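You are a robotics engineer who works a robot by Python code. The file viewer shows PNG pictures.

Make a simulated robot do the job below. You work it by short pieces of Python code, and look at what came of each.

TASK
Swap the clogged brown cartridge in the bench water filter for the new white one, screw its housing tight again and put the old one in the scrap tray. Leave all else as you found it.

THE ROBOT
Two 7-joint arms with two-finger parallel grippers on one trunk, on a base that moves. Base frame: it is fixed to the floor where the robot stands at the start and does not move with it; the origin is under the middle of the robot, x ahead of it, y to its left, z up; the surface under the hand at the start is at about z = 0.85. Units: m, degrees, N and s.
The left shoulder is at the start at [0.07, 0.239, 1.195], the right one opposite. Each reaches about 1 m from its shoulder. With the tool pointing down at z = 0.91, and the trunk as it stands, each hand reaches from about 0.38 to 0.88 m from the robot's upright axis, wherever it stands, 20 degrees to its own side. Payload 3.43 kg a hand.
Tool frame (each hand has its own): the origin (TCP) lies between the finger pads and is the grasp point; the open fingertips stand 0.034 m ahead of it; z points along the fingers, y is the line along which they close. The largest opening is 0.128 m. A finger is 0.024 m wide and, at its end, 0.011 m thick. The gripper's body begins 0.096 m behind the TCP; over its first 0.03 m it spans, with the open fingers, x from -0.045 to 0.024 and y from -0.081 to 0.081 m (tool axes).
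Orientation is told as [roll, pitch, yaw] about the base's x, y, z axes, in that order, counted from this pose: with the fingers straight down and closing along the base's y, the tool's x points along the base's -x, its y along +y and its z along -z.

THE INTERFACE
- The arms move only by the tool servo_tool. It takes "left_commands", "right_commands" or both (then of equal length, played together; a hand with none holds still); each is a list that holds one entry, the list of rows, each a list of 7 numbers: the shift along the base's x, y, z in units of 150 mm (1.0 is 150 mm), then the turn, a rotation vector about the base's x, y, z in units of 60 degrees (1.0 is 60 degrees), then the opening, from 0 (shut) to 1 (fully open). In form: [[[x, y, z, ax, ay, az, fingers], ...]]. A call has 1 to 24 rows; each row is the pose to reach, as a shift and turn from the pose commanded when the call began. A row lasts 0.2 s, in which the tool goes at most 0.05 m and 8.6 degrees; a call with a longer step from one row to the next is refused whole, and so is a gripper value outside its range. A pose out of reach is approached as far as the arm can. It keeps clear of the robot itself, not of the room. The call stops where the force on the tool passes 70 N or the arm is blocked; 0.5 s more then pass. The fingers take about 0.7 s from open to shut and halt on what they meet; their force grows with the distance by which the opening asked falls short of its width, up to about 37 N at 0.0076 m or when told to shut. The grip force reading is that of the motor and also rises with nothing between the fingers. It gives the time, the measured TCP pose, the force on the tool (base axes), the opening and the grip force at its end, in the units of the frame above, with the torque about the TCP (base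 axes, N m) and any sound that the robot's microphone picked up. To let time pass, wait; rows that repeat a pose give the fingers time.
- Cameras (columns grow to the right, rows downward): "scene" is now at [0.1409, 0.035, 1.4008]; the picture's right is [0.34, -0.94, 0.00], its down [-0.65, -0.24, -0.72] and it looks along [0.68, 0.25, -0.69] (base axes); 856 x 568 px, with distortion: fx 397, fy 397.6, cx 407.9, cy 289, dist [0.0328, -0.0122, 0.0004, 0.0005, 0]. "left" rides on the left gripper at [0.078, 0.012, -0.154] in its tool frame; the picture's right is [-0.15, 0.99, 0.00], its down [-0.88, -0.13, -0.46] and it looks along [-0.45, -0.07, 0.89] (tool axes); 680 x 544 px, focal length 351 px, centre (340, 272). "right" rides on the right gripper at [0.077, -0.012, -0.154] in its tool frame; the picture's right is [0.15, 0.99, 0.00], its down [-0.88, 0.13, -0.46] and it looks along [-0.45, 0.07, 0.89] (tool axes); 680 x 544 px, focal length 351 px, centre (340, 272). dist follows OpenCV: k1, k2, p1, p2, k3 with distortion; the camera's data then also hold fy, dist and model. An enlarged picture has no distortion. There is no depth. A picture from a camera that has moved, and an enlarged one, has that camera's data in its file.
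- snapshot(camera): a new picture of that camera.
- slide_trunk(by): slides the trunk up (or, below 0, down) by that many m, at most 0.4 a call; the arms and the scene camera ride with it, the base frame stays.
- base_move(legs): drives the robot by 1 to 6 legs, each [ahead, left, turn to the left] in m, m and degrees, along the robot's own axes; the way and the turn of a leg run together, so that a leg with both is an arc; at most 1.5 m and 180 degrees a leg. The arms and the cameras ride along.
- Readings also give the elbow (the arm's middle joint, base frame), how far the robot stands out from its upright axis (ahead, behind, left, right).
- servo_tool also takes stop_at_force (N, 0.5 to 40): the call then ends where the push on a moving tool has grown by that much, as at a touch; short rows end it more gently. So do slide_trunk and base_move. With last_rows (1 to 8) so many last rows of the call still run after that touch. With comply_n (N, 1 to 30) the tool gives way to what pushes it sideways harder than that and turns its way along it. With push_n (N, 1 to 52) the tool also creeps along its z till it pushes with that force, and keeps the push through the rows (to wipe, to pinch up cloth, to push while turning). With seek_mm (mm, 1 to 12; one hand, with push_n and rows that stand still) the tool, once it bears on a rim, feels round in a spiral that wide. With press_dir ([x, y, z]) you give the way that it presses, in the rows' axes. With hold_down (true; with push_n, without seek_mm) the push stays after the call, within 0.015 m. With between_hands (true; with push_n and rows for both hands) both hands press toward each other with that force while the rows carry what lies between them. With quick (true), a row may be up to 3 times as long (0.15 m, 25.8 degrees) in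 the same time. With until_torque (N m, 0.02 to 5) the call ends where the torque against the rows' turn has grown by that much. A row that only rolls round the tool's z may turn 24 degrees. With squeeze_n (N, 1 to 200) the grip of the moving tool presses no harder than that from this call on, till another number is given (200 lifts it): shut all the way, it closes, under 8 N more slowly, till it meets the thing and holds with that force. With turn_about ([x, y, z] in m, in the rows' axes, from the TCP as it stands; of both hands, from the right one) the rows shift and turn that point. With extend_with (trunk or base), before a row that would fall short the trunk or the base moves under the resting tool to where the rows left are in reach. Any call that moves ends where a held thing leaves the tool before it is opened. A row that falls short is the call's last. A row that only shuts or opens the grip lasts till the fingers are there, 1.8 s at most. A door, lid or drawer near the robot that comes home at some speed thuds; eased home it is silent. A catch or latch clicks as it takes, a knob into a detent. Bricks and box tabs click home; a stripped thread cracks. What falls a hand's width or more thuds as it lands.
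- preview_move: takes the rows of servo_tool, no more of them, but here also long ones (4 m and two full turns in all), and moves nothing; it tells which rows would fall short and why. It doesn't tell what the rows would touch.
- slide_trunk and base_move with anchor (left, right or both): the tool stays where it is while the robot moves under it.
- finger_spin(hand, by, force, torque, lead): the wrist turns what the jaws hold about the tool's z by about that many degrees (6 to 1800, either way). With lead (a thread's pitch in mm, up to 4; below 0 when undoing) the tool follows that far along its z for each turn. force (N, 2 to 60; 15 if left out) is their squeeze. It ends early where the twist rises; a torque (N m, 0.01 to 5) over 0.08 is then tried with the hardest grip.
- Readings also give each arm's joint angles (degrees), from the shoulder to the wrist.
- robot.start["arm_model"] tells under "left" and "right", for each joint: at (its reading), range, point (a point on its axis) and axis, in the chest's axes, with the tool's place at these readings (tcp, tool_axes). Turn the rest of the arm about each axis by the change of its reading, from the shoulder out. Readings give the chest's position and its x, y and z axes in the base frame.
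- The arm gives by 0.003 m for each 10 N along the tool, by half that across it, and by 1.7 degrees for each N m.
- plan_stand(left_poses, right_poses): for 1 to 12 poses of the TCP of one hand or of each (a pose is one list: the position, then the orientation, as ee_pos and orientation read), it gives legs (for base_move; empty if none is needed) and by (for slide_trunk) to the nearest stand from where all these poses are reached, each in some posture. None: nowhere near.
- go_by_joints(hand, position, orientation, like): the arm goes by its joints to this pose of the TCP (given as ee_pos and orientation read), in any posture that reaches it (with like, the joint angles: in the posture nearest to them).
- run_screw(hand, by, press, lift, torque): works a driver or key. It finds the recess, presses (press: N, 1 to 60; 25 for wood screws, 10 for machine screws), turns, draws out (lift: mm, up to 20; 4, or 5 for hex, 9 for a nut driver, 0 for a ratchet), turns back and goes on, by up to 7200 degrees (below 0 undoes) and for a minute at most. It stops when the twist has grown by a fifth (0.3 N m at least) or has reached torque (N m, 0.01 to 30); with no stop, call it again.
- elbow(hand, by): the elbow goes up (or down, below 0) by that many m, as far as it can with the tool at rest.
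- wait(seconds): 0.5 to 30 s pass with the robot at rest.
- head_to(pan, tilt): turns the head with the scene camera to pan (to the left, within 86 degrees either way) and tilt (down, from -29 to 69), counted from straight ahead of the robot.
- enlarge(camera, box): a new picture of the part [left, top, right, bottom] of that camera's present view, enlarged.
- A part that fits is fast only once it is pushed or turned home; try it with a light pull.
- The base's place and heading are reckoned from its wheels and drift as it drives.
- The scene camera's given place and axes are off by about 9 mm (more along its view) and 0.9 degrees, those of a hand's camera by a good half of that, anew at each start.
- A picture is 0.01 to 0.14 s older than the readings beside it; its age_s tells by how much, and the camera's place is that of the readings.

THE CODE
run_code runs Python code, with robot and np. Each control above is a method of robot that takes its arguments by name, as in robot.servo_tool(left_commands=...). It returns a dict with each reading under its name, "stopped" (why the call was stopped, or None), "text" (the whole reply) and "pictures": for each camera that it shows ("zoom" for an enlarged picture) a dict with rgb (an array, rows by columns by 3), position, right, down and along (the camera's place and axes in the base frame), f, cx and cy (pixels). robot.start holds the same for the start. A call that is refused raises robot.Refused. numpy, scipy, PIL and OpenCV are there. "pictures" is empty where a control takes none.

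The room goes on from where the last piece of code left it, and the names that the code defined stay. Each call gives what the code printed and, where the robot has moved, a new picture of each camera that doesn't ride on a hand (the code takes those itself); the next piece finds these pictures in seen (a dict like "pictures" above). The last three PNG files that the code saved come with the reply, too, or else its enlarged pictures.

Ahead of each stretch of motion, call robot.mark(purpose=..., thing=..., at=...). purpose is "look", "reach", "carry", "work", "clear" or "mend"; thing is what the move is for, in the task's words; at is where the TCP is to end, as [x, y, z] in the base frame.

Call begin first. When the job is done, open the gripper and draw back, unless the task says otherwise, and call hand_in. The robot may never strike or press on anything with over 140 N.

Request:
begin()

```text
The code runs in /workdir/runs/start0.
clock: 0.0
left_ee_pos: [0.4108, 0.5962, 1.0949]
left_orientation: [0.0, 0.0, 0.0]
left_contact_force: [0.2, -0.1, -0.1]
left_torque: [-0.01, 0.01, -0.01]
left_gripper_width: 0.1279
left_grip_force: 0.1
left_joint angles: [15.3, 102.7, -5.4, 108.1, 104.8, -95.6, 16.5]
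left_elbow: [0.0783, 0.6573, 1.2944]
right_ee_pos: [0.5957, 0.0906, 1.1827]
right_orientation: [0.0, 0.0, 0.1]
right_contact_force: [-0.6, -0.1, 1.0]
right_torque: [0.01, 0.03, -0.02]
right_gripper_width: 0.1281
right_grip_force: 0.1
right_joint angles: [102.1, 0.0, -71.0, 73.2, -83.5, 111.3, -103.5]
right_elbow: [0.487, -0.2081, 1.2955]
trunk travel left (down, up): [-0.675, 0.265]
robot x, y, heading: [-0.0017, -0.0003, 0.0]
stands out: [0.644, 0.299, 0.735, 0.303]
chest position: [0.0042, 0.0019, 1.195]
chest axes: [[1.0, 0.0, -0.0034], [0.0, 1.0, -0.0025], [0.0034, 0.0025, 1.0]]
head pan, tilt: [20.0, 43.5]
at 0 s; pictures: scene
```

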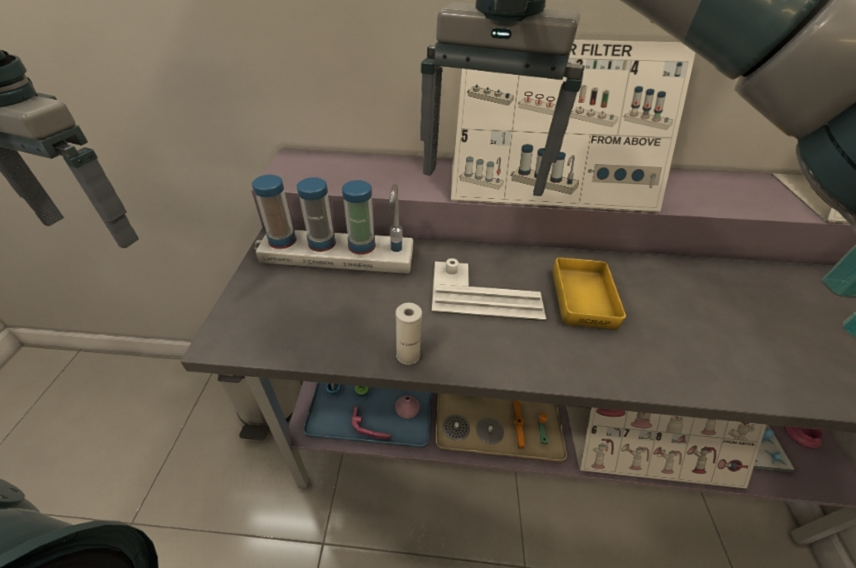

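```python
from PIL import Image
print(robot.start.keys())
s=robot.start['pictures']['scene']
print({k:v for k,v in s.items() if k!='rgb'})
def zoom(cam,box,name):
    r=robot.enlarge(camera=cam,box=box)
    p=r['pictures']['zoom']
    Image.fromarray(p['rgb']).save(name)
    return p
z1=zoom('scene',[240,160,430,290],'z1.png')
z2=zoom('scene',[440,30,700,220],'z2.png')
z3=zoom('scene',[380,240,640,380],'z3.png')
print({k:v for k,v in z1.items() if k!='rgb'}, z1['rgb'].shape)
print(robot.start['arm_model'])
```

```text
dict_keys(['stopped', 'text', 'clock', 'left_ee_pos', 'left_orientation', 'left_contact_force', 'left_torque', 'left_gripper_width', 'left_grip_force', 'left_joint angles', 'left_elbow', 'right_ee_pos', 'right_orientation', 'right_contact_force', 'right_torque', 'right_gripper_width', 'right_grip_force', 'right_joint angles', 'right_elbow', 'trunk travel left (down, up)', 'robot x, y, heading', 'stands out', 'chest position', 'chest axes', 'head pan, tilt', 'pictures', 'arm_model'])
{'position': array([0.1409, 0.035 , 1.4008]), 'right': array([ 0.3423, -0.9396,  0.0012]), 'down': array([-0.6491, -0.2374, -0.7227]), 'along': array([ 0.6793,  0.2466, -0.6912]), 'f': 397.0, 'cx': 407.9, 'cy': 289.0, 'fy': 397.6, 'dist': array([ 0.0328, -0.0122,  0.0004,  0.0005,  0.    ]), 'model': 'radial', 'age_s': 0.047}
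{'position': array([0.1409, 0.035 , 1.4008]), 'right': array([ 0.3423, -0.9396,  0.0012]), 'down': array([-0.6491, -0.2374, -0.7227]), 'along': array([ 0.6793,  0.2466, -0.6912]), 'f': 1744.7, 'cx': 746.6, 'cy': 564.1, 'age_s': 0.047} (569, 856, 3)
{'left': {'at': [15.26, 102.72, -5.37, 108.1, 104.77, -95.61, 16.54], 'range': [[-66.0, 170.0], [-23.0, 147.0], [-147.0, 147.0], [2.0, 144.0], [-164.0, 164.0], [-115.0, 115.0], [-172.0, 172.0]], 'point': [[0.066, 0.1603, 0.001], [0.066, 0.2364, 0.0012], [0.0584, 0.3617, 0.0288], [0.0729, 0.6548, 0.0989], [0.1838, 0.6547, 0.1183], [0.402, 0.5897, 0.1417], [0.4024, 0.59, 0.0867]], 'axis': [[0.0, -1.0, -0.0025], [0.9638, -0.0007, 0.2664], [0.0587, -0.9749, -0.2146], [0.1686, 0.2216, -0.9605], [-0.9535, 0.2837, -0.1019], [-0.2846, -0.9586, -0.0056], [-0.0057, -0.0041, 1.0]], 'slides': [False, False, False, False, False, False, False], 'tcp': [0.4034, 0.5907, -0.0943], 'tool_axes': [[-1.0, -0.0001, -0.0057], [-0.0001, 1.0, 0.0041], [0.0057, 0.0041, -1.0]]}, 'right': {'at': [102.05, -0.05, -70.96, 73.16, -83.51, 111.33, -103.53], 'range': [[-66.0, 170.0], [-23.0, 147.0], [-147.0, 147.0], [2.0, 144.0], [-164.0, 164.0], [-115.0, 115.0], [-172.0, 172.0]], 'point': [[0.066, -0.1663, 0.0002], [0.066, -0.2424, 0.0], [0.1916, -0.2424, 0.0272], [0.4823, -0.2115, 0.1013], [0.5368, -0.123, 0.1446], [0.5862, 0.0839, 0.229], [0.5866, 0.0842, 0.174]], 'axis': [[0.0, -1.0, -0.0025], [0.2121, 0.0025, -0.9772], [0.9772, 0.0003, 0.2121], [-0.2002, -0.3285, 0.923], [0.216, 0.9041, 0.3687], [-0.9722, 0.2343, -0.0049], [0.006, 0.0039, -1.0]], 'slides': [False, False, False, False, False, False, False], 'tcp': [0.5877, 0.0849, -0.007], 'tool_axes': [[-1.0, 0.0003, -0.006], [0.0003, 1.0, 0.0039], [0.006, 0.0039, -1.0]]}}
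at 0 s; pictures: z1.png, z2.png, z3.png
```

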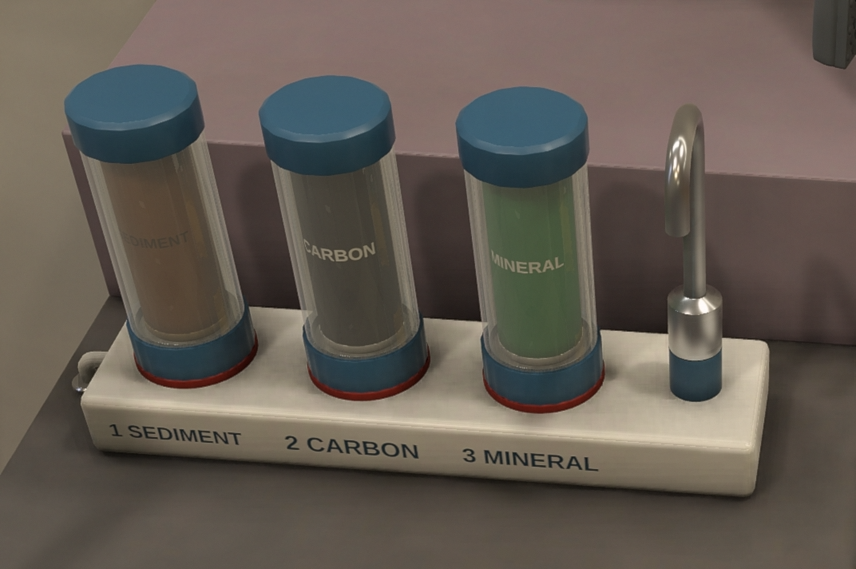

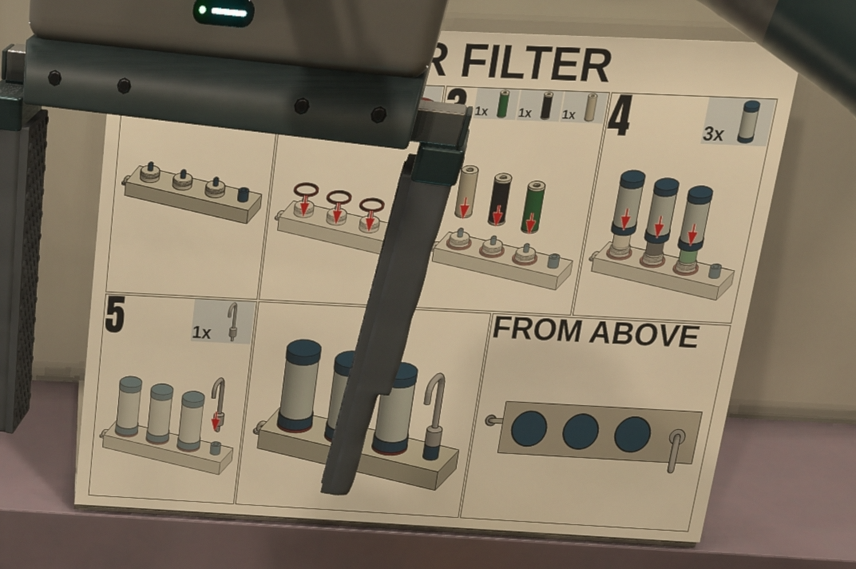

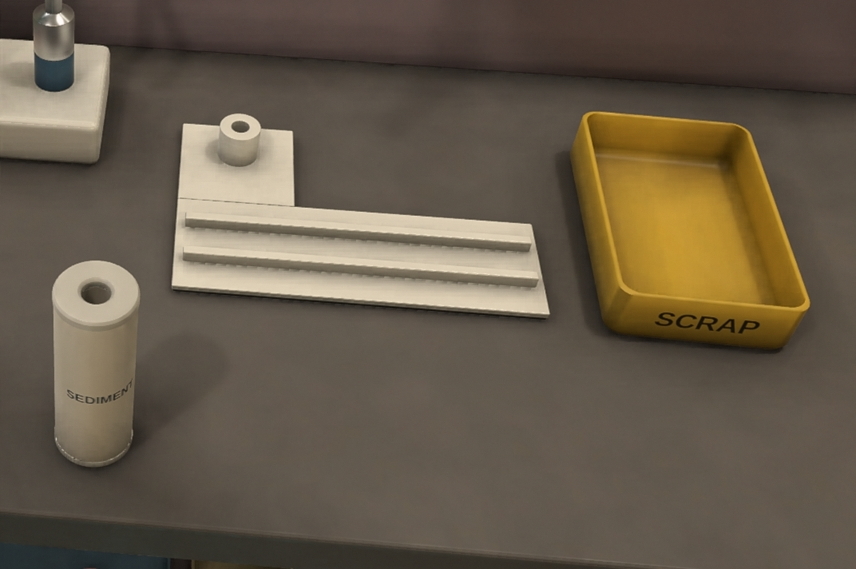

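```python
def snap(cam,name=None):
    r=robot.snapshot(camera=cam)
    p=r['pictures'][cam]
    if name: Image.fromarray(p['rgb']).save(name)
    return p
L0=snap('left','l0.png'); R0=snap('right','r0.png')
for p in (L0,R0): print({k:v for k,v in p.items() if k!='rgb'})
z4=zoom('scene',[235,165,345,275],'z4.png')
```

```text
{'position': array([0.333 , 0.6078, 1.247 ]), 'right': array([1.457e-01, 9.893e-01, 3.000e-04]), 'down': array([ 0.8815, -0.1299,  0.4538]), 'along': array([ 0.4489, -0.0658, -0.8912]), 'f': 350.9, 'cx': 340.0, 'cy': 272.0, 'age_s': 0.042}
{'position': array([0.5183, 0.0793, 1.3358]), 'right': array([-1.475e-01,  9.891e-01, -2.000e-04]), 'down': array([0.8807, 0.1315, 0.455 ]), 'along': array([ 0.4501,  0.067 , -0.8905]), 'f': 350.9, 'cx': 340.0, 'cy': 272.0, 'age_s': 0.022}
at 0 s; pictures: l0.png, r0.png, z4.png
```

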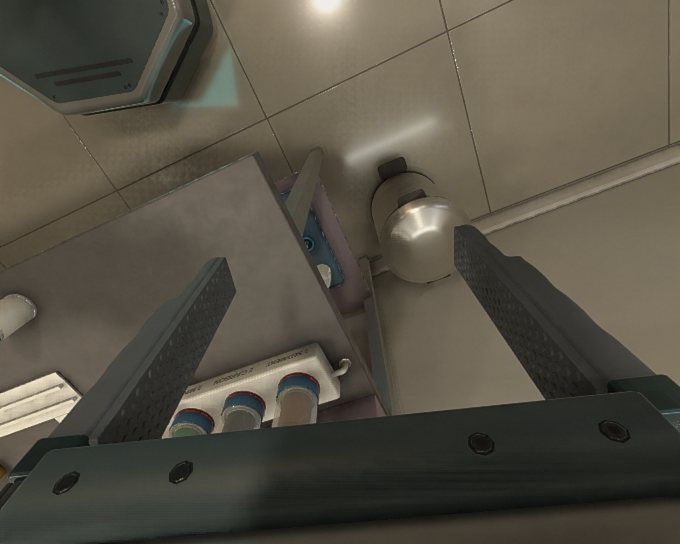

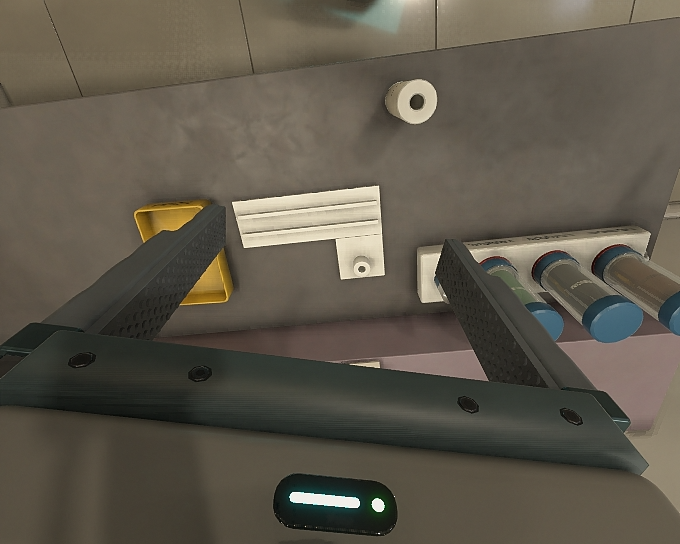

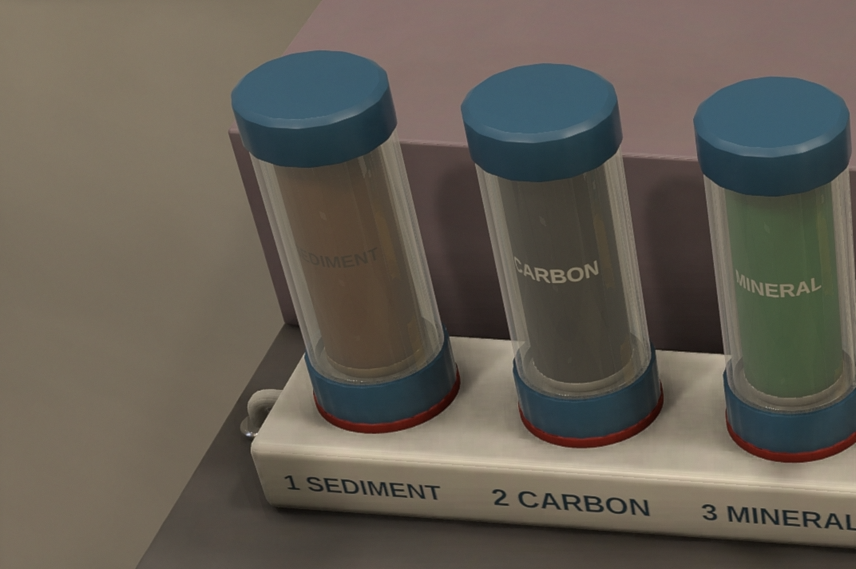

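```python
zl=zoom('left',[230,320,380,440],'zl.png')
zr=zoom('right',[500,210,680,354],'zr.png')
zr2=zoom('right',[362,60,462,140],'zr2.png')
for p in (zl,zr,zr2,z4,z3): print({k:v for k,v in p.items() if k!='rgb'},p['rgb'].shape)
```

```text
{'position': array([0.333 , 0.6078, 1.247 ]), 'right': array([1.457e-01, 9.893e-01, 3.000e-04]), 'down': array([ 0.8815, -0.1299,  0.4538]), 'along': array([ 0.4489, -0.0658, -0.8912]), 'f': 1590.7, 'cx': 498.7, 'cy': -217.6, 'age_s': 0.042} (544, 680, 3)
{'position': array([0.5183, 0.0793, 1.3358]), 'right': array([-1.475e-01,  9.891e-01, -2.000e-04]), 'down': array([0.8807, 0.1315, 0.455 ]), 'along': array([ 0.4501,  0.067 , -0.8905]), 'f': 1325.5, 'cx': -604.4, 'cy': 234.2, 'age_s': 0.022} (544, 680, 3)
{'position': array([0.5183, 0.0793, 1.3358]), 'right': array([-1.475e-01,  9.891e-01, -2.000e-04]), 'down': array([0.8807, 0.1315, 0.455 ]), 'along': array([ 0.4501,  0.067 , -0.8905]), 'f': 2386.0, 'cx': -149.6, 'cy': 1441.6, 'age_s': 0.022} (544, 680, 3)
{'position': array([0.1409, 0.035 , 1.4008]), 'right': array([ 0.3423, -0.9396,  0.0012]), 'down': array([-0.6491, -0.2374, -0.7227]), 'along': array([ 0.6793,  0.2466, -0.6912]), 'f': 2061.0, 'cx': 1037.3, 'cy': 640.7, 'age_s': 0.047} (569, 856, 3)
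{'position': array([0.1409, 0.035 , 1.4008]), 'right': array([ 0.3423, -0.9396,  0.0012]), 'down': array([-0.6491, -0.2374, -0.7227]), 'along': array([ 0.6793,  0.2466, -0.6912]), 'f': 1319.3, 'cx': 92.8, 'cy': 214.9, 'age_s': 0.047} (569, 856, 3)
at 0 s; pictures: zl.png, zr.png, zr2.png
```

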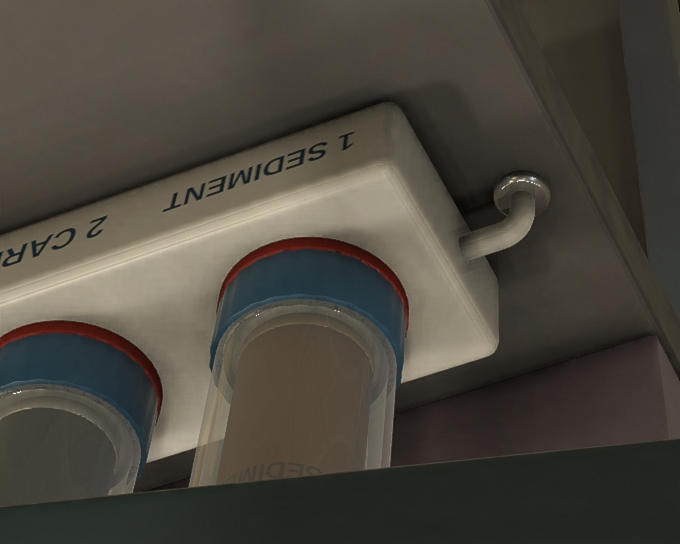

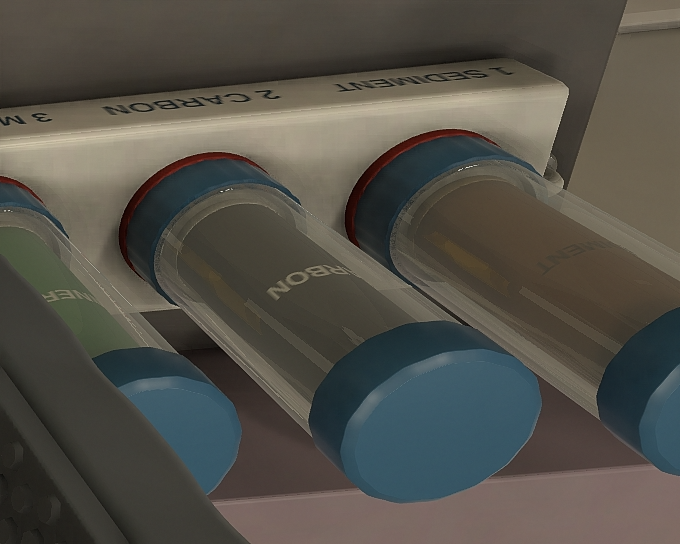

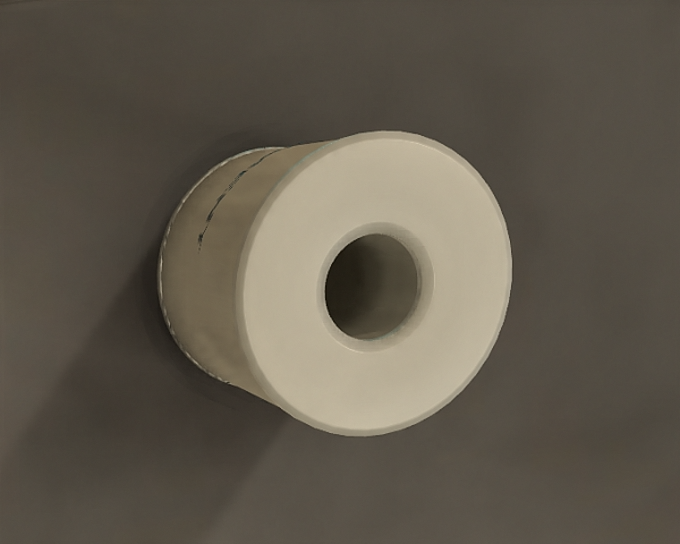

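```python
import cv2
def ray(p,u,v):
    if 'dist' in p and p.get('dist') is not None:
        K=np.array([[p['f'],0,p['cx']],[0,p.get('fy',p['f']),p['cy']],[0,0,1]])
        x,y=cv2.undistortPoints(np.array([[[u,v]]],float),K,np.array(p['dist']))[0,0]
    else:
        x=(u-p['cx'])/p['f']; y=(v-p['cy'])/p['f']
    d=p['along']+x*p['right']+y*p['down']
    return np.array(p['position']),d/np.linalg.norm(d)
def onz(p,u,v,z):
    o,d=ray(p,u,v); return o+d*(z-o[2])/d[2]
def tri(*obs):
    A=np.zeros((3,3));b=np.zeros(3);rs=[]
    for p,u,v in obs:
        o,d=ray(p,u,v);M=np.eye(3)-np.outer(d,d);A+=M;b+=M@o;rs.append((o,M))
    X=np.linalg.solve(A,b)
    return X,[round(float(np.linalg.norm(M@(X-o))),4) for o,M in rs]
def proj(p,X):
    X=np.asarray(X,float)-p['position']
    x=X@p['right']/(X@p['along']);y=X@p['down']/(X@p['along'])
    if p.get('dist') is not None:
        k1,k2,p1,p2,k3=p['dist'];r2=x*x+y*y;k=1+k1*r2+k2*r2*r2
        x,y=x*k+2*p1*x*y+p2*(r2+2*x*x),y*k+p1*(r2+2*y*y)+2*p2*x*y
    return np.stack([p['cx']+p['f']*x,p['cy']+p.get('fy',p['f'])*y],-1)
np.set_printoptions(precision=4,suppress=True)
print('new top',tri((z3,96,291),(zr2,379,287)))
print('cap2 top',tri((z4,541,99),(zr,440,425)))
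print('ring2',tri((z4,590,400),(zr,205,227),(zl,62,405)))
print('ring1',tri((z4,386,385),(zr,440,208),(zl,313,318)))
print('label 1',tri((z4,292,483),(zr,504,72),(zl,346,140)))
print('label 2',tri((z4,499,497),(zr,269,96),(zl,97,226)))
print('post',tri((z3,240,126),(R0,361,268.5)))
print('plate corners',tri((z3,172,289),(R0,379.5,186)),tri((z3,549,317),(R0,232.5,202)),tri((z3,183,124),(R0,385,275)))
print('flange',tri((z4,251,432),(zl,521,194)))
```

```text
new top (array([0.5144, 0.1603, 0.9745]), [0.0085, 0.0085])
cap2 top (array([0.691 , 0.4112, 1.0338]), [0.0105, 0.0105])
ring2 (array([0.6961, 0.4187, 0.9003]), [0.0083, 0.0103, 0.0025])
ring1 (array([0.6757, 0.5009, 0.8994]), [0.0084, 0.0091, 0.001])
label 1 (array([0.6281, 0.5177, 0.8789]), [0.0099, 0.0108, 0.0015])
label 2 (array([0.6497, 0.4367, 0.8785]), [0.0101, 0.0111, 0.0016])
post (array([0.723 , 0.1471, 0.9101]), [0.0084, 0.0084])
plate corners (array([0.6174, 0.1542, 0.8755]), [0.0077, 0.0077]) (array([ 0.6655, -0.0375,  0.8793]), [0.0051, 0.0051]) (array([0.7403, 0.1863, 0.8862]), [0.008, 0.008])
flange (array([0.6592, 0.5667, 0.8773]), [0.0013, 0.0013])
at 0 s; pictures: none, as the robot has not moved
```

```python
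S0=s
for nm,(u,v) in dict(tl=(183,362),te=(856,415),tb=(256,236),tb2=(856,264),newbase=(408,356),tray_fl=(565,325),tray_fr=(620,328),tray_bl=(555,268),tray_br=(604,271)).items():
    print(nm,onz(S0,u,v,0.86))
print('table corner',tri((S0,183,362),(L0,253,154)))
print('R edge',onz(R0,0,109,0.86),onz(R0,680,17,0.86))
print('shelf corner',tri((z4,229,129),(L0,384,431)))
r=robot.plan_stand(left_poses=[[0.675,0.50,1.01,0,0,15],[0.675,0.50,1.17,0,0,15]],right_poses=[[0.675,0.50,0.98,0,0,45],[0.675,0.50,1.08,0,0,45],[0.514,0.16,0.96,0,0,30],[0.73,-0.13,0.96,0,0,15]])
print(r)
```

```text
tl [0.3834 0.5151 0.86  ]
te [ 0.6477 -0.4757  0.86  ]
tb [0.7174 0.6125 0.86  ]
tb2 [ 1.0605 -0.6146  0.86  ]
newbase [0.5202 0.1723 0.86  ]
tray_fl [ 0.6816 -0.0684  0.86  ]
tray_fr [ 0.7078 -0.1596  0.86  ]
tray_bl [ 0.8366 -0.0374  0.86  ]
tray_br [ 0.861 -0.132  0.86 ]
table corner (array([0.3778, 0.5095, 0.8667]), [0.0025, 0.0025])
R edge [ 0.5977 -0.3321  0.86  ] [0.3886 0.4415 0.86  ]
shelf corner (array([0.7289, 0.6067, 0.9544]), [0.0162, 0.0162])
{'stopped': None, 'text': 'legs: [[0.15, 0.375, 0.0]]\nby: 0.1', 'legs': [[0.15, 0.375, 0.0]], 'by': 0.1, 'pictures': {}}
at 0 s; pictures: scene
```

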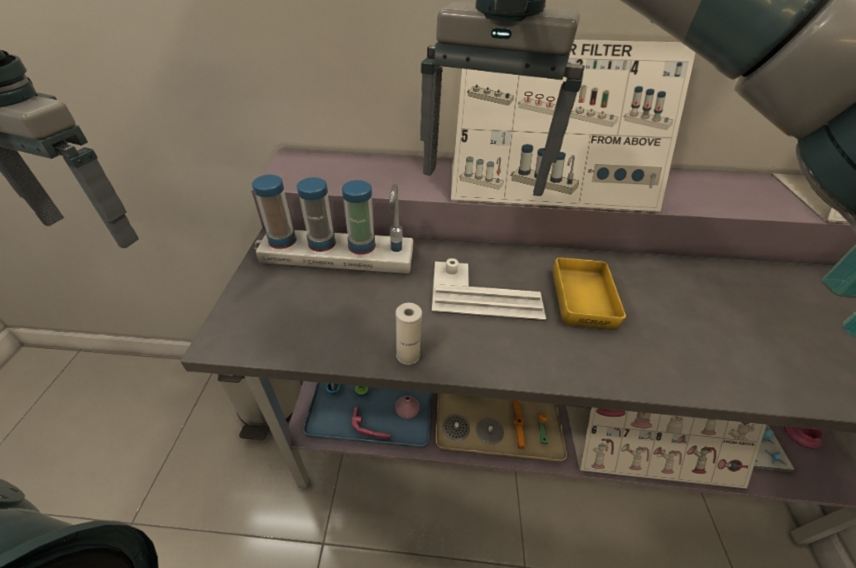

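```python
from scipy.spatial.transform import Rotation as Rot
from scipy.optimize import least_squares
AM=robot.start['arm_model']
def fk(hand,q):
    m=AM[hand];R=np.eye(3);t=np.zeros(3);pts=[]
    for i in range(7):
        p=np.array(m['point'][i]);a=np.array(m['axis'][i]);a=a/np.linalg.norm(a)
        pts.append(R@p+t)
        Ri=Rot.from_rotvec(a*np.radians(q[i]-m['at'][i])).as_matrix()
        t=t+R@(p-Ri@p);R=R@Ri
    return R@np.array(m['tcp'])+t, R@np.array(m['tool_axes']).T, pts
R_DOWN=np.diag([-1.,1,-1])
def Rtool(ori): return Rot.from_euler('xyz',ori,degrees=True).as_matrix()@R_DOWN
def ik(hand,P,Rt,q0):
    rg=np.array(AM[hand]['range']);q0=np.clip(np.array(q0,float),rg[:,0]+3.1,rg[:,1]-3.1)
    def f(q):
        p,R,_=fk(hand,q)
        return np.r_[(p-P)*1000,Rot.from_matrix(R@Rt.T).as_rotvec()*300,(q-q0)*0.01]
    r=least_squares(f,q0,bounds=(rg[:,0]+3,rg[:,1]-3))
    return r.x,np.linalg.norm(r.fun[:6])
n=np.array([np.cos(np.radians(15)),np.sin(np.radians(15)),0]);t=np.array([-n[1],n[0],0])
def test(bn,bt,head,dz,hand,poses):
    B=bn*n+bt*t+np.array([0,0,1.195+dz]);Rb=Rot.from_euler('z',head,degrees=True).as_matrix()
    q=AM[hand]['at']
    for P in poses:
        q,e=ik(hand,Rb.T@(np.array(P[:3])-B),Rb.T@Rtool([0,0,P[3]]),q)
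        print(hand,P,np.round(q),round(e,1),'elbow',Rb@fk(hand,q)[2][3]+B)
for st in [(0.11,0.18,15,0.12),(0.11,0.15,20,0.12)]:
    print(st)
    test(*st,'left',[[0.675,0.5,1.1,15],[0.675,0.5,1.02,15],[0.675,0.5,1.02,105],[0.675,0.5,1.18,15],[0.60,0.72,1.18,15]])
    test(*st,'right',[[0.6,0.2,1.15,15],[0.675,0.5,1.1,15],[0.675,0.5,0.99,15],[0.675,0.5,0.99,60],[0.675,0.5,0.99,105],[0.77,-0.1,0.95,15],[0.514,0.16,0.96,15],[0.514,0.16,0.96,60]])
print(onz(S0,12,345,0),onz(S0,305,487,0),onz(S0,800,543,0))
z5=zoom('scene',[400,30,600,210],'z5.png')
z6=zoom('scene',[190,360,430,520],'z6.png')
z7=zoom('scene',[0,60,200,260],'z7.png')
```

```text
(0.11, 0.18, 15, 0.12)
left [0.675, 0.5, 1.1, 15] [-63. 144.  56. 102. 108. -59.  57.] 94.1 elbow [0.3223 0.7552 1.4661]
left [0.675, 0.5, 1.02, 15] [-63. 144.  47. 106. 105. -48.  58.] 121.1 elbow [0.3218 0.7578 1.4617]
left [0.675, 0.5, 1.02, 105] [-63. 144.  47. 106. 105. -48. 148.] 121.1 elbow [0.3218 0.7578 1.4617]
left [0.675, 0.5, 1.18, 15] [-63. 144.  66.  98. 110. -71.  56.] 78.8 elbow [0.3221 0.7529 1.4711]
left [0.6, 0.72, 1.18, 15] [-63. 135.  60.  85. 110. -82.  34.] 0.0 elbow [0.2726 0.7979 1.4497]
right [0.6, 0.2, 1.15, 15] [ 86.  34. -73. 115. -87. 105. -99.] 0.0 elbow [ 0.6006 -0.1264  1.2972]
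right [0.675, 0.5, 1.1, 15] [  88.   -8.  -81.   55.  -97.   96. -118.] 0.0 elbow [0.5686 0.1805 1.3039]
right [0.675, 0.5, 0.99, 15] [  79.   -8.  -86.   53. -102.   88. -119.] 0.0 elbow [0.561  0.1819 1.2418]
right [0.675, 0.5, 0.99, 60] [  80.   -8.  -87.   53. -100.   87. -164.] 0.0 elbow [0.5619 0.1818 1.2467]
right [0.675, 0.5, 0.99, 105] [ 102.   -6. -124.   85.  -90.   53. -169.] 107.7 elbow [0.5718 0.1615 1.3842]
right [0.77, -0.1, 0.95, 15] [ 106.   53. -138.   87.  -76.   56. -154.] 0.0 elbow [ 0.5342 -0.261   1.3673]
right [0.514, 0.16, 0.96, 15] [  99.   33. -125.  130. -104.   63.  -82.] 0.0 elbow [ 0.5992 -0.1245  1.358 ]
right [0.514, 0.16, 0.96, 60] [ 103.   31. -129.  130. -103.   58. -126.] 0.0 elbow [ 0.5998 -0.1116  1.3785]
(0.11, 0.15, 20, 0.12)
left [0.675, 0.5, 1.1, 15] [-63. 144.  57. 103. 107. -57.  53.] 117.4 elbow [0.2809 0.7468 1.4666]
left [0.675, 0.5, 1.02, 15] [-63. 144.  48. 107. 104. -47.  54.] 143.7 elbow [0.2803 0.7492 1.4623]
left [0.675, 0.5, 1.02, 105] [-63. 144.  48. 107. 104. -47. 144.] 143.7 elbow [0.2803 0.7492 1.4623]
left [0.675, 0.5, 1.18, 15] [-63. 144.  66. 100. 109. -68.  52.] 102.4 elbow [0.2809 0.7446 1.4714]
left [0.6, 0.72, 1.18, 15] [-63. 142.  57.  78. 114. -80.  27.] 0.0 elbow [0.2671 0.7582 1.4619]
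right [0.6, 0.2, 1.15, 15] [ 86.  37. -73. 118. -86. 105. -94.] 0.0 elbow [ 0.6313 -0.125   1.2975]
right [0.675, 0.5, 1.1, 15] [  88.   -4.  -81.   57.  -97.   96. -114.] 0.0 elbow [0.5889 0.1745 1.3034]
right [0.675, 0.5, 0.99, 15] [  79.   -5.  -86.   55. -102.   88. -116.] 0.0 elbow [0.5814 0.1753 1.2415]
right [0.675, 0.5, 0.99, 60] [  80.   -5.  -87.   55. -100.   87. -160.] 0.0 elbow [0.5824 0.1753 1.2465]
right [0.675, 0.5, 0.99, 105] [ 100.   -2. -122.   84.  -90.   57. -169.] 99.3 elbow [0.5949 0.155  1.3723]
right [0.77, -0.1, 0.95, 15] [ 106.   60. -136.   93.  -83.   59. -147.] 0.0 elbow [ 0.5511 -0.2926  1.3575]
right [0.514, 0.16, 0.96, 15] [  97.   36. -122.  133. -105.   66.  -76.] 0.0 elbow [ 0.6316 -0.1216  1.3419]
right [0.514, 0.16, 0.96, 60] [ 101.   34. -127.  133. -105.   61. -120.] 0.0 elbow [ 0.6321 -0.1087  1.3641]
[0.5918 2.0398 0.    ] [0.5032 0.5308 0.    ] [ 0.8833 -0.9566  0.    ]
at 0 s; pictures: z5.png, z6.png, z7.png
```

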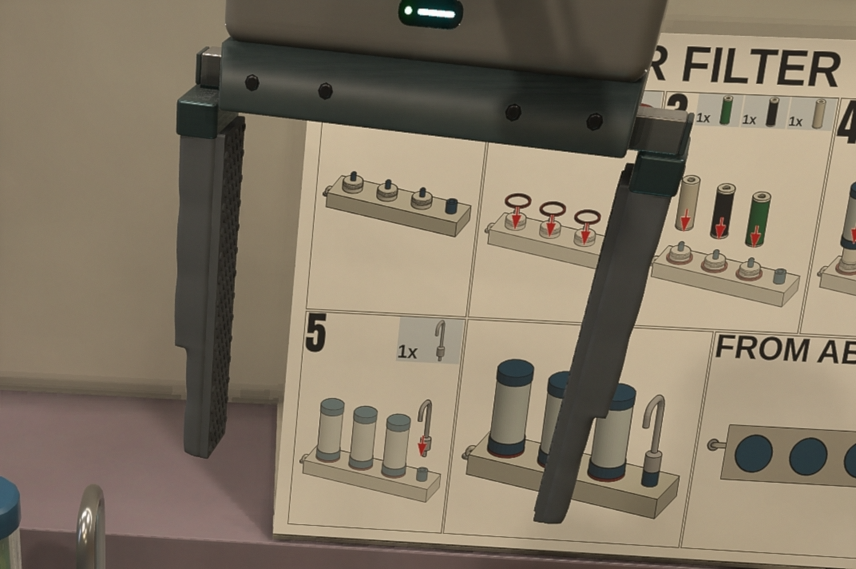

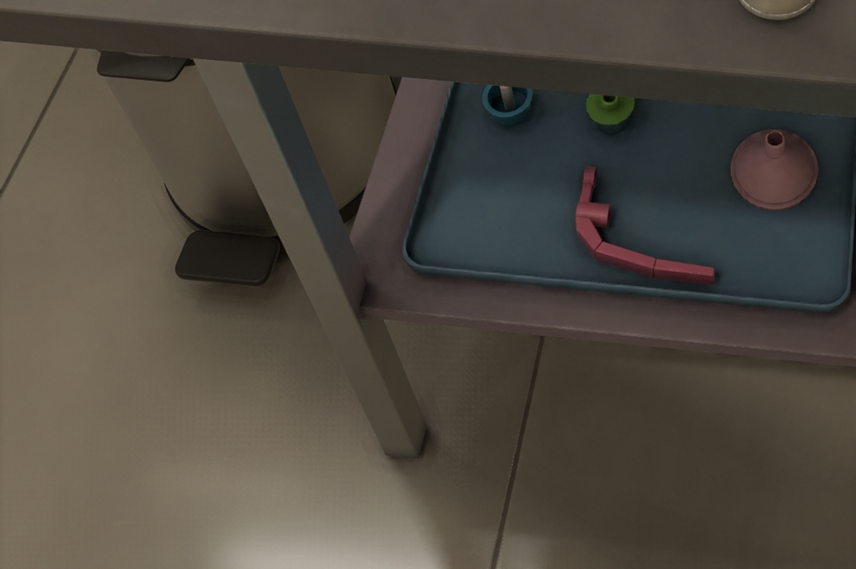

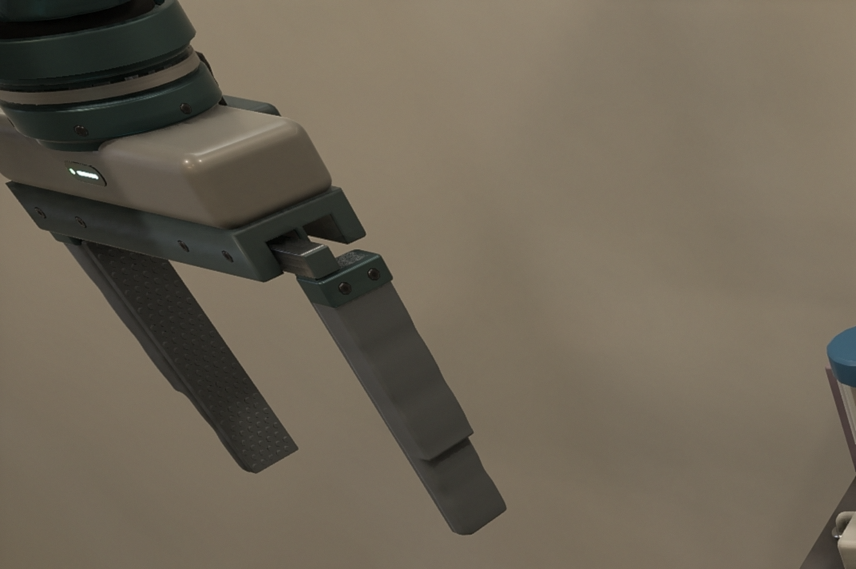

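```python
def show(r,hands=('left','right')):
    print('t',r.get('clock'),'stopped',r.get('stopped'))
    for h in hands:
        print(h,'pos',r[h+'_ee_pos'],'ori',r[h+'_orientation'],'F',r[h+'_contact_force'],'T',r[h+'_torque'],'w',r[h+'_gripper_width'],'g',r[h+'_grip_force'],'q',r[h+'_joint angles'])
robot.mark(purpose='reach',thing='housing of the brown cartridge',at=[0.675,0.50,1.10])
r=robot.slide_trunk(by=0.10); show(r)
r=robot.base_move(legs=[[0.086,0.193,15]]); print(r['text'])
r=robot.head_to(pan=0,tilt=45); last=r
print(r['text'])
```

```text
t 1.9 stopped None
left pos [0.4117, 0.5952, 1.1927] ori [-0.1, 0.1, 0.0] F [0.4, -0.2, -0.5] T [0.01, 0.0, 0.02] w 0.1279 g 0.0 q [15.0, 102.8, -5.2, 108.1, 104.9, -95.5, 16.6]
right pos [0.596, 0.0913, 1.2812] ori [0.0, 0.1, 0.1] F [-0.6, 0.7, -0.9] T [0.01, 0.04, 0.01] w 0.1281 g 0.1 q [102.1, -0.1, -71.0, 73.1, -83.4, 111.4, -103.5]
clock: 4.1
left_ee_pos: [0.3002, 0.8842, 1.1912]
left_orientation: [-0.3, 0.2, 15.1]
left_contact_force: [-0.6, -0.2, 0.1]
left_torque: [0.0, 0.02, 0.01]
left_gripper_width: 0.1279
left_grip_force: 0.2
left_joint angles: [15.0, 102.8, -5.2, 107.9, 105.0, -95.6, 16.4]
left_elbow: [-0.0348, 0.8557, 1.3916]
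right_ee_pos: [0.6103, 0.443, 1.2822]
right_orientation: [-0.3, 0.1, 15.1]
right_contact_force: [-0.2, -0.7, -0.7]
right_torque: [0.0, 0.0, -0.01]
right_gripper_width: 0.1281
right_grip_force: 0.1
right_joint angles: [102.1, -0.2, -71.0, 73.1, -83.4, 111.4, -103.5]
right_elbow: [0.5826, 0.1245, 1.3918]
trunk travel left (down, up): [-0.774, 0.166]
robot x, y, heading: [0.0592, 0.1999, 15.1]
stands out: [0.644, 0.299, 0.737, 0.301]
chest position: [0.0626, 0.2067, 1.293]
chest axes: [[0.9657, 0.2598, -0.0038], [-0.2598, 0.9657, -0.0041], [0.0026, 0.0049, 1.0]]
head pan, tilt: [20.0, 43.5]
clock: 5.3
left_ee_pos: [0.3027, 0.8814, 1.1933]
left_orientation: [-0.2, 0.1, 15.0]
left_contact_force: [-0.2, -1.0, -0.5]
left_torque: [0.01, -0.01, 0.01]
left_gripper_width: 0.1279
left_grip_force: 0.1
left_joint angles: [15.0, 102.8, -5.2, 108.0, 104.9, -95.5, 16.4]
left_elbow: [-0.0358, 0.8532, 1.3905]
right_ee_pos: [0.6115, 0.4422, 1.282]
right_orientation: [-0.1, 0.0, 15.1]
right_contact_force: [0.0, 0.7, 0.1]
right_torque: [-0.01, 0.02, 0.0]
right_gripper_width: 0.1281
right_grip_force: 0.1
right_joint angles: [102.1, -0.1, -71.0, 73.1, -83.4, 111.4, -103.5]
right_elbow: [0.582, 0.123, 1.3947]
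trunk travel left (down, up): [-0.774, 0.166]
robot x, y, heading: [0.0592, 0.1997, 15.0]
stands out: [0.644, 0.299, 0.736, 0.303]
chest position: [0.0632, 0.2032, 1.2941]
chest axes: [[0.9658, 0.2593, -0.0034], [-0.2593, 0.9658, -0.0027], [0.0026, 0.0035, 1.0]]
head pan, tilt: [-0.1, 45.0]
at 5 s; pictures: scene
```

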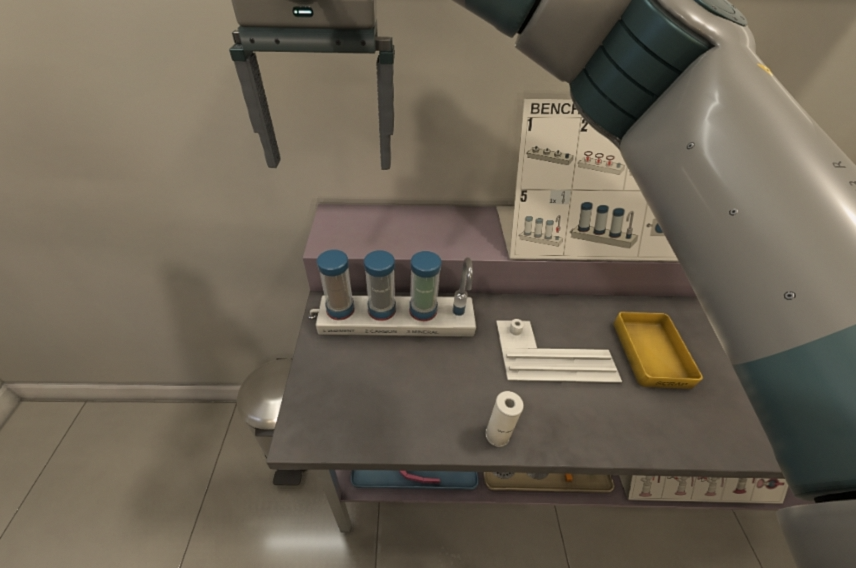

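```python
S1=seen['scene']
R1=snap('right','r1.png'); L1=snap('left')
s1a=zoom('scene',[300,240,450,340],'s1a.png')
uv=proj(R1,[0.68,0.46,0.96]);print(uv)
r1a=zoom('right',[uv[0]-75,uv[1]-60,uv[0]+75,uv[1]+60],'r1a.png')
for p in (S1,R1,L1): print({k:v for k,v in p.items() if k!='rgb'})
```

```text
[332.9458 212.7995]
{'position': array([0.199 , 0.24  , 1.4978]), 'right': array([ 0.2583, -0.9661,  0.0027]), 'down': array([-0.6848, -0.185 , -0.7049]), 'along': array([ 0.6814,  0.1802, -0.7093]), 'f': 397.0, 'cx': 407.9, 'cy': 289.0, 'fy': 397.6, 'dist': array([ 0.0328, -0.0122,  0.0004,  0.0005,  0.    ]), 'model': 'radial', 'age_s': 0.032}
{'position': array([0.5391, 0.4109, 1.4345]), 'right': array([-0.3966,  0.918 , -0.002 ]), 'down': array([0.8176, 0.3543, 0.4538]), 'along': array([ 0.4173,  0.1783, -0.8911]), 'f': 350.9, 'cx': 340.0, 'cy': 272.0, 'age_s': 0.04}
{'position': array([0.2249, 0.8728, 1.3469]), 'right': array([-0.1138,  0.9935, -0.0038]), 'down': array([0.8854, 0.1031, 0.4533]), 'along': array([ 0.4508,  0.0483, -0.8914]), 'f': 350.9, 'cx': 340.0, 'cy': 272.0, 'age_s': 0.027}
at 5 s; pictures: r1.png, s1a.png, r1a.png
```

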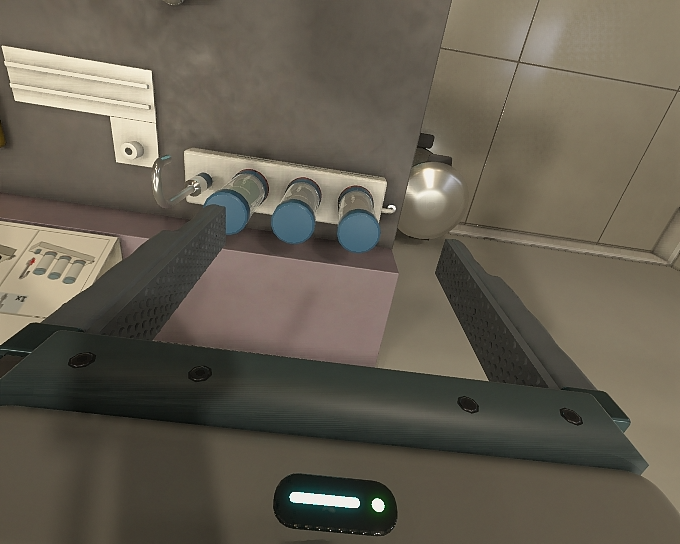

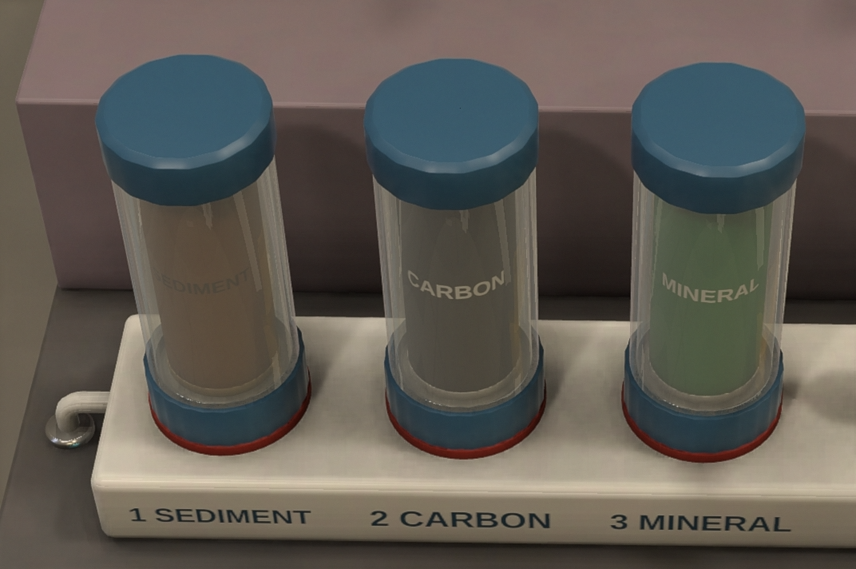

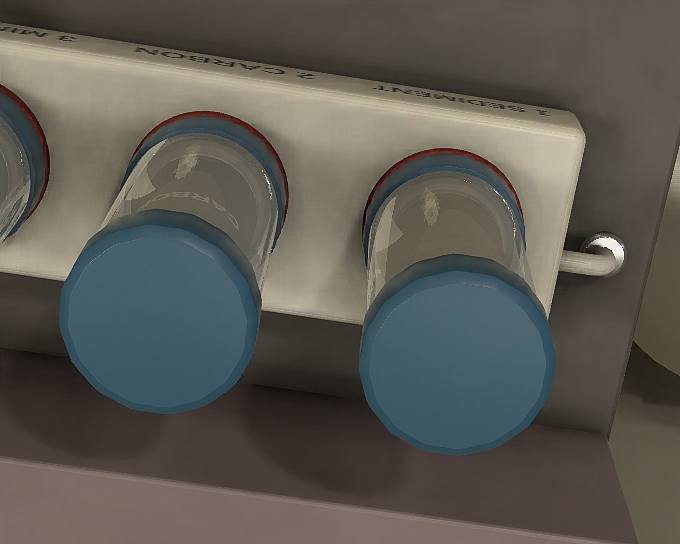

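```python
from PIL import ImageDraw
def pose(r,h): return np.array(r[h+'_ee_pos']),Rtool(r[h+'_orientation'])
def overlay(p,pts,name,col=(255,0,0),lines=None):
    im=Image.fromarray(p['rgb']).copy();d=ImageDraw.Draw(im)
    for X in pts:
        u,v=proj(p,X);d.ellipse([u-2,v-2,u+2,v+2],outline=col)
    if lines is not None:
        for l in lines:
            d.line([tuple(x) for x in proj(p,np.array(l))],fill=(0,255,0))
    im.save(name);return im
def fingerlines(r,h):
    P,R=pose(r,h);w=r[h+'_gripper_width']/2;out=[]
    for sy in (-1,1):
        out.append([P+R@np.array(v) for v in [(0.012,sy*w,-0.08),(0.012,sy*w,0.034),(-0.012,sy*w,0.034),(-0.012,sy*w,-0.08)]])
        out.append([P+R@np.array(v) for v in [(0.012,sy*w,0.034),(0.012,sy*(w+0.011),0.034),(0.012,sy*(w+0.011),0.0)]])
    return out
fl1=zoom('left',[160,240,285,340],'t.png');fl2=zoom('left',[430,210,555,310],'t.png')
fr1=zoom('right',[140,190,265,290],'t.png');fr2=zoom('right',[410,225,535,325],'t.png')
def hcat(ims,name):
    W=sum(i.width for i in ims);H=max(i.height for i in ims);o=Image.new('RGB',(W,H));x=0
    for i in ims:o.paste(i,(x,0));x+=i.width
    o.save(name)
def bright(p,g=0.6):
    q=dict(p);q['rgb']=(255*(p['rgb']/255.)**g).astype(np.uint8);return q
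hcat([overlay(bright(p),[],'t.png',lines=fingerlines(last,'left')) for p in (fl1,fl2)],'fl.png')
hcat([overlay(bright(p),[],'t.png',lines=fingerlines(last,'right')) for p in (fr1,fr2)],'fr.png')
fs=zoom('scene',[220,30,430,180],'t.png')
overlay(bright(fs),[],'fs.png',lines=fingerlines(last,'right'))
```

```text
at 5 s; pictures: fr.png, t.png, fs.png
```

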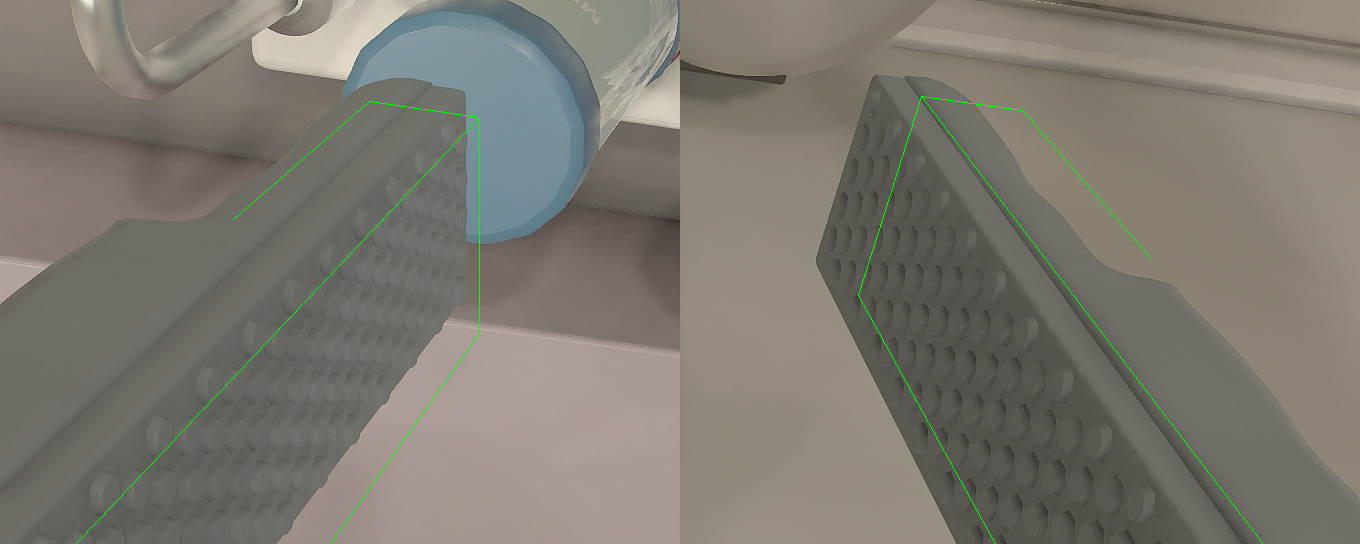

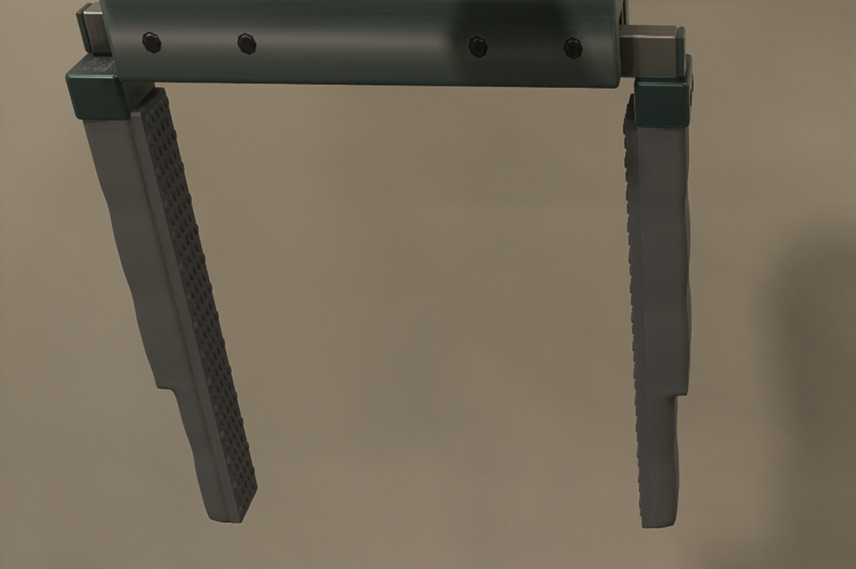

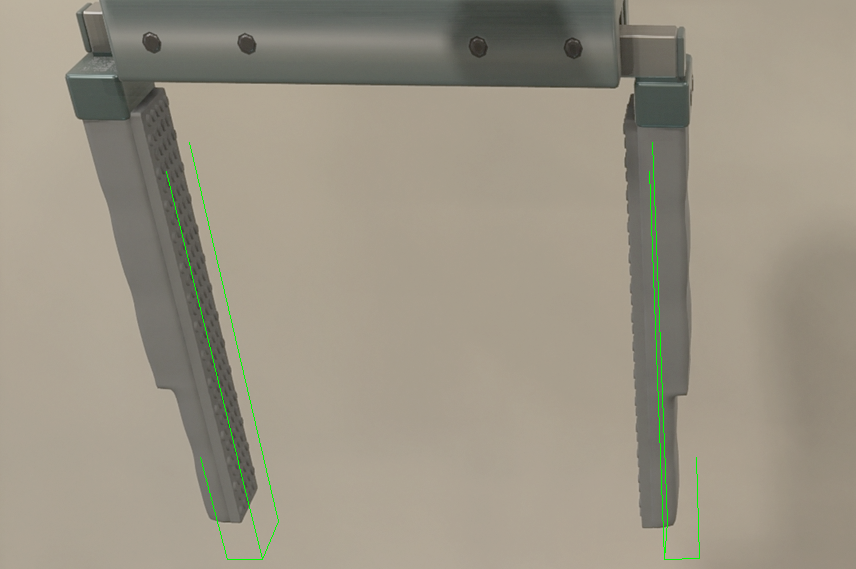

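View /workdir/runs/start0/fl.png

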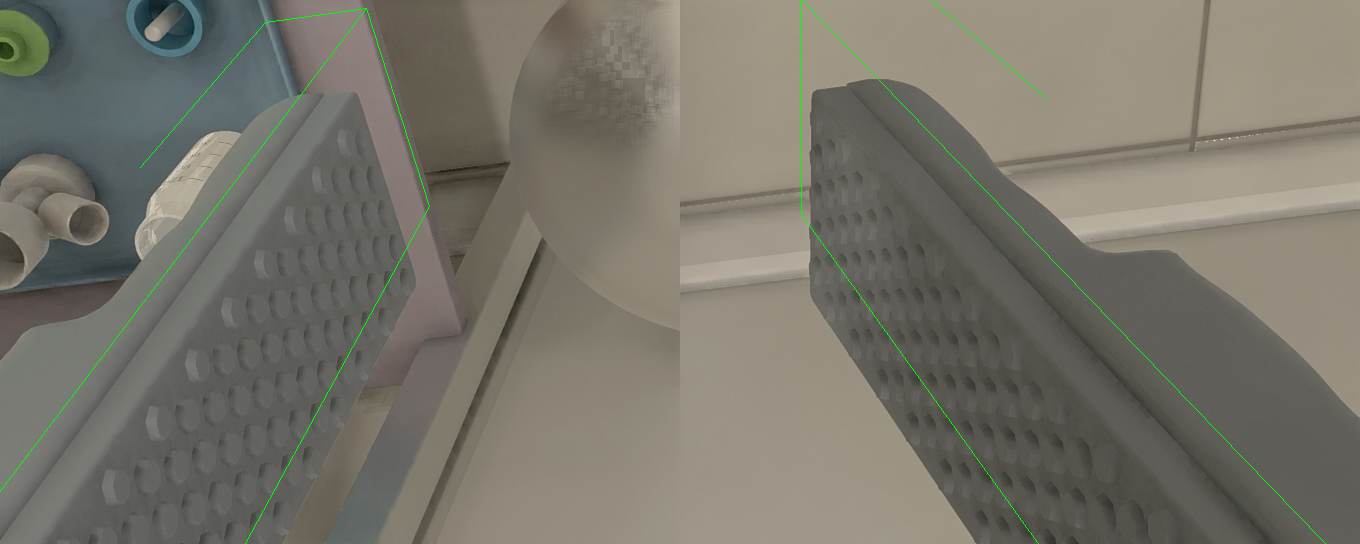

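```python
def crops(items,name,half=12,sc=10,cols=6):
    W=2*half*sc;rows=(len(items)+cols-1)//cols
    o=Image.new('RGB',(W*min(cols,len(items)),W*rows))
    for i,(p,u,v) in enumerate(items):
        M=np.array([[sc,0,W/2-u*sc],[0,sc,W/2-v*sc]],float)
        a=cv2.warpAffine(bright(p,0.7)['rgb'],M,(W,W),flags=cv2.INTER_CUBIC)
        im=Image.fromarray(a);d=ImageDraw.Draw(im);d.line([W/2-8,W/2,W/2+8,W/2],fill=(255,0,0));d.line([W/2,W/2-8,W/2,W/2+8],fill=(255,0,0));d.text((2,2),str(i),fill=(255,255,0))
        o.paste(im,((i%cols)*W,(i//cols)*W))
    o.save(name)
scrL=[(65.5,483),(181,472),(481.5,443),(614,431)];scrR=[(82,360),(200.5,373),(468,404.5),(571.5,416)]
crops([(L1,*x) for x in scrL]+[(R1,*x) for x in scrR],'c.png',half=18,sc=7,cols=4)
s1b=zoom('scene',[470,300,710,460],'s1b.png')
r1b=zoom('right',[0,30,200,190],'r1b.png')
```

```text
at 5 s; pictures: c.png, s1b.png, r1b.png
```

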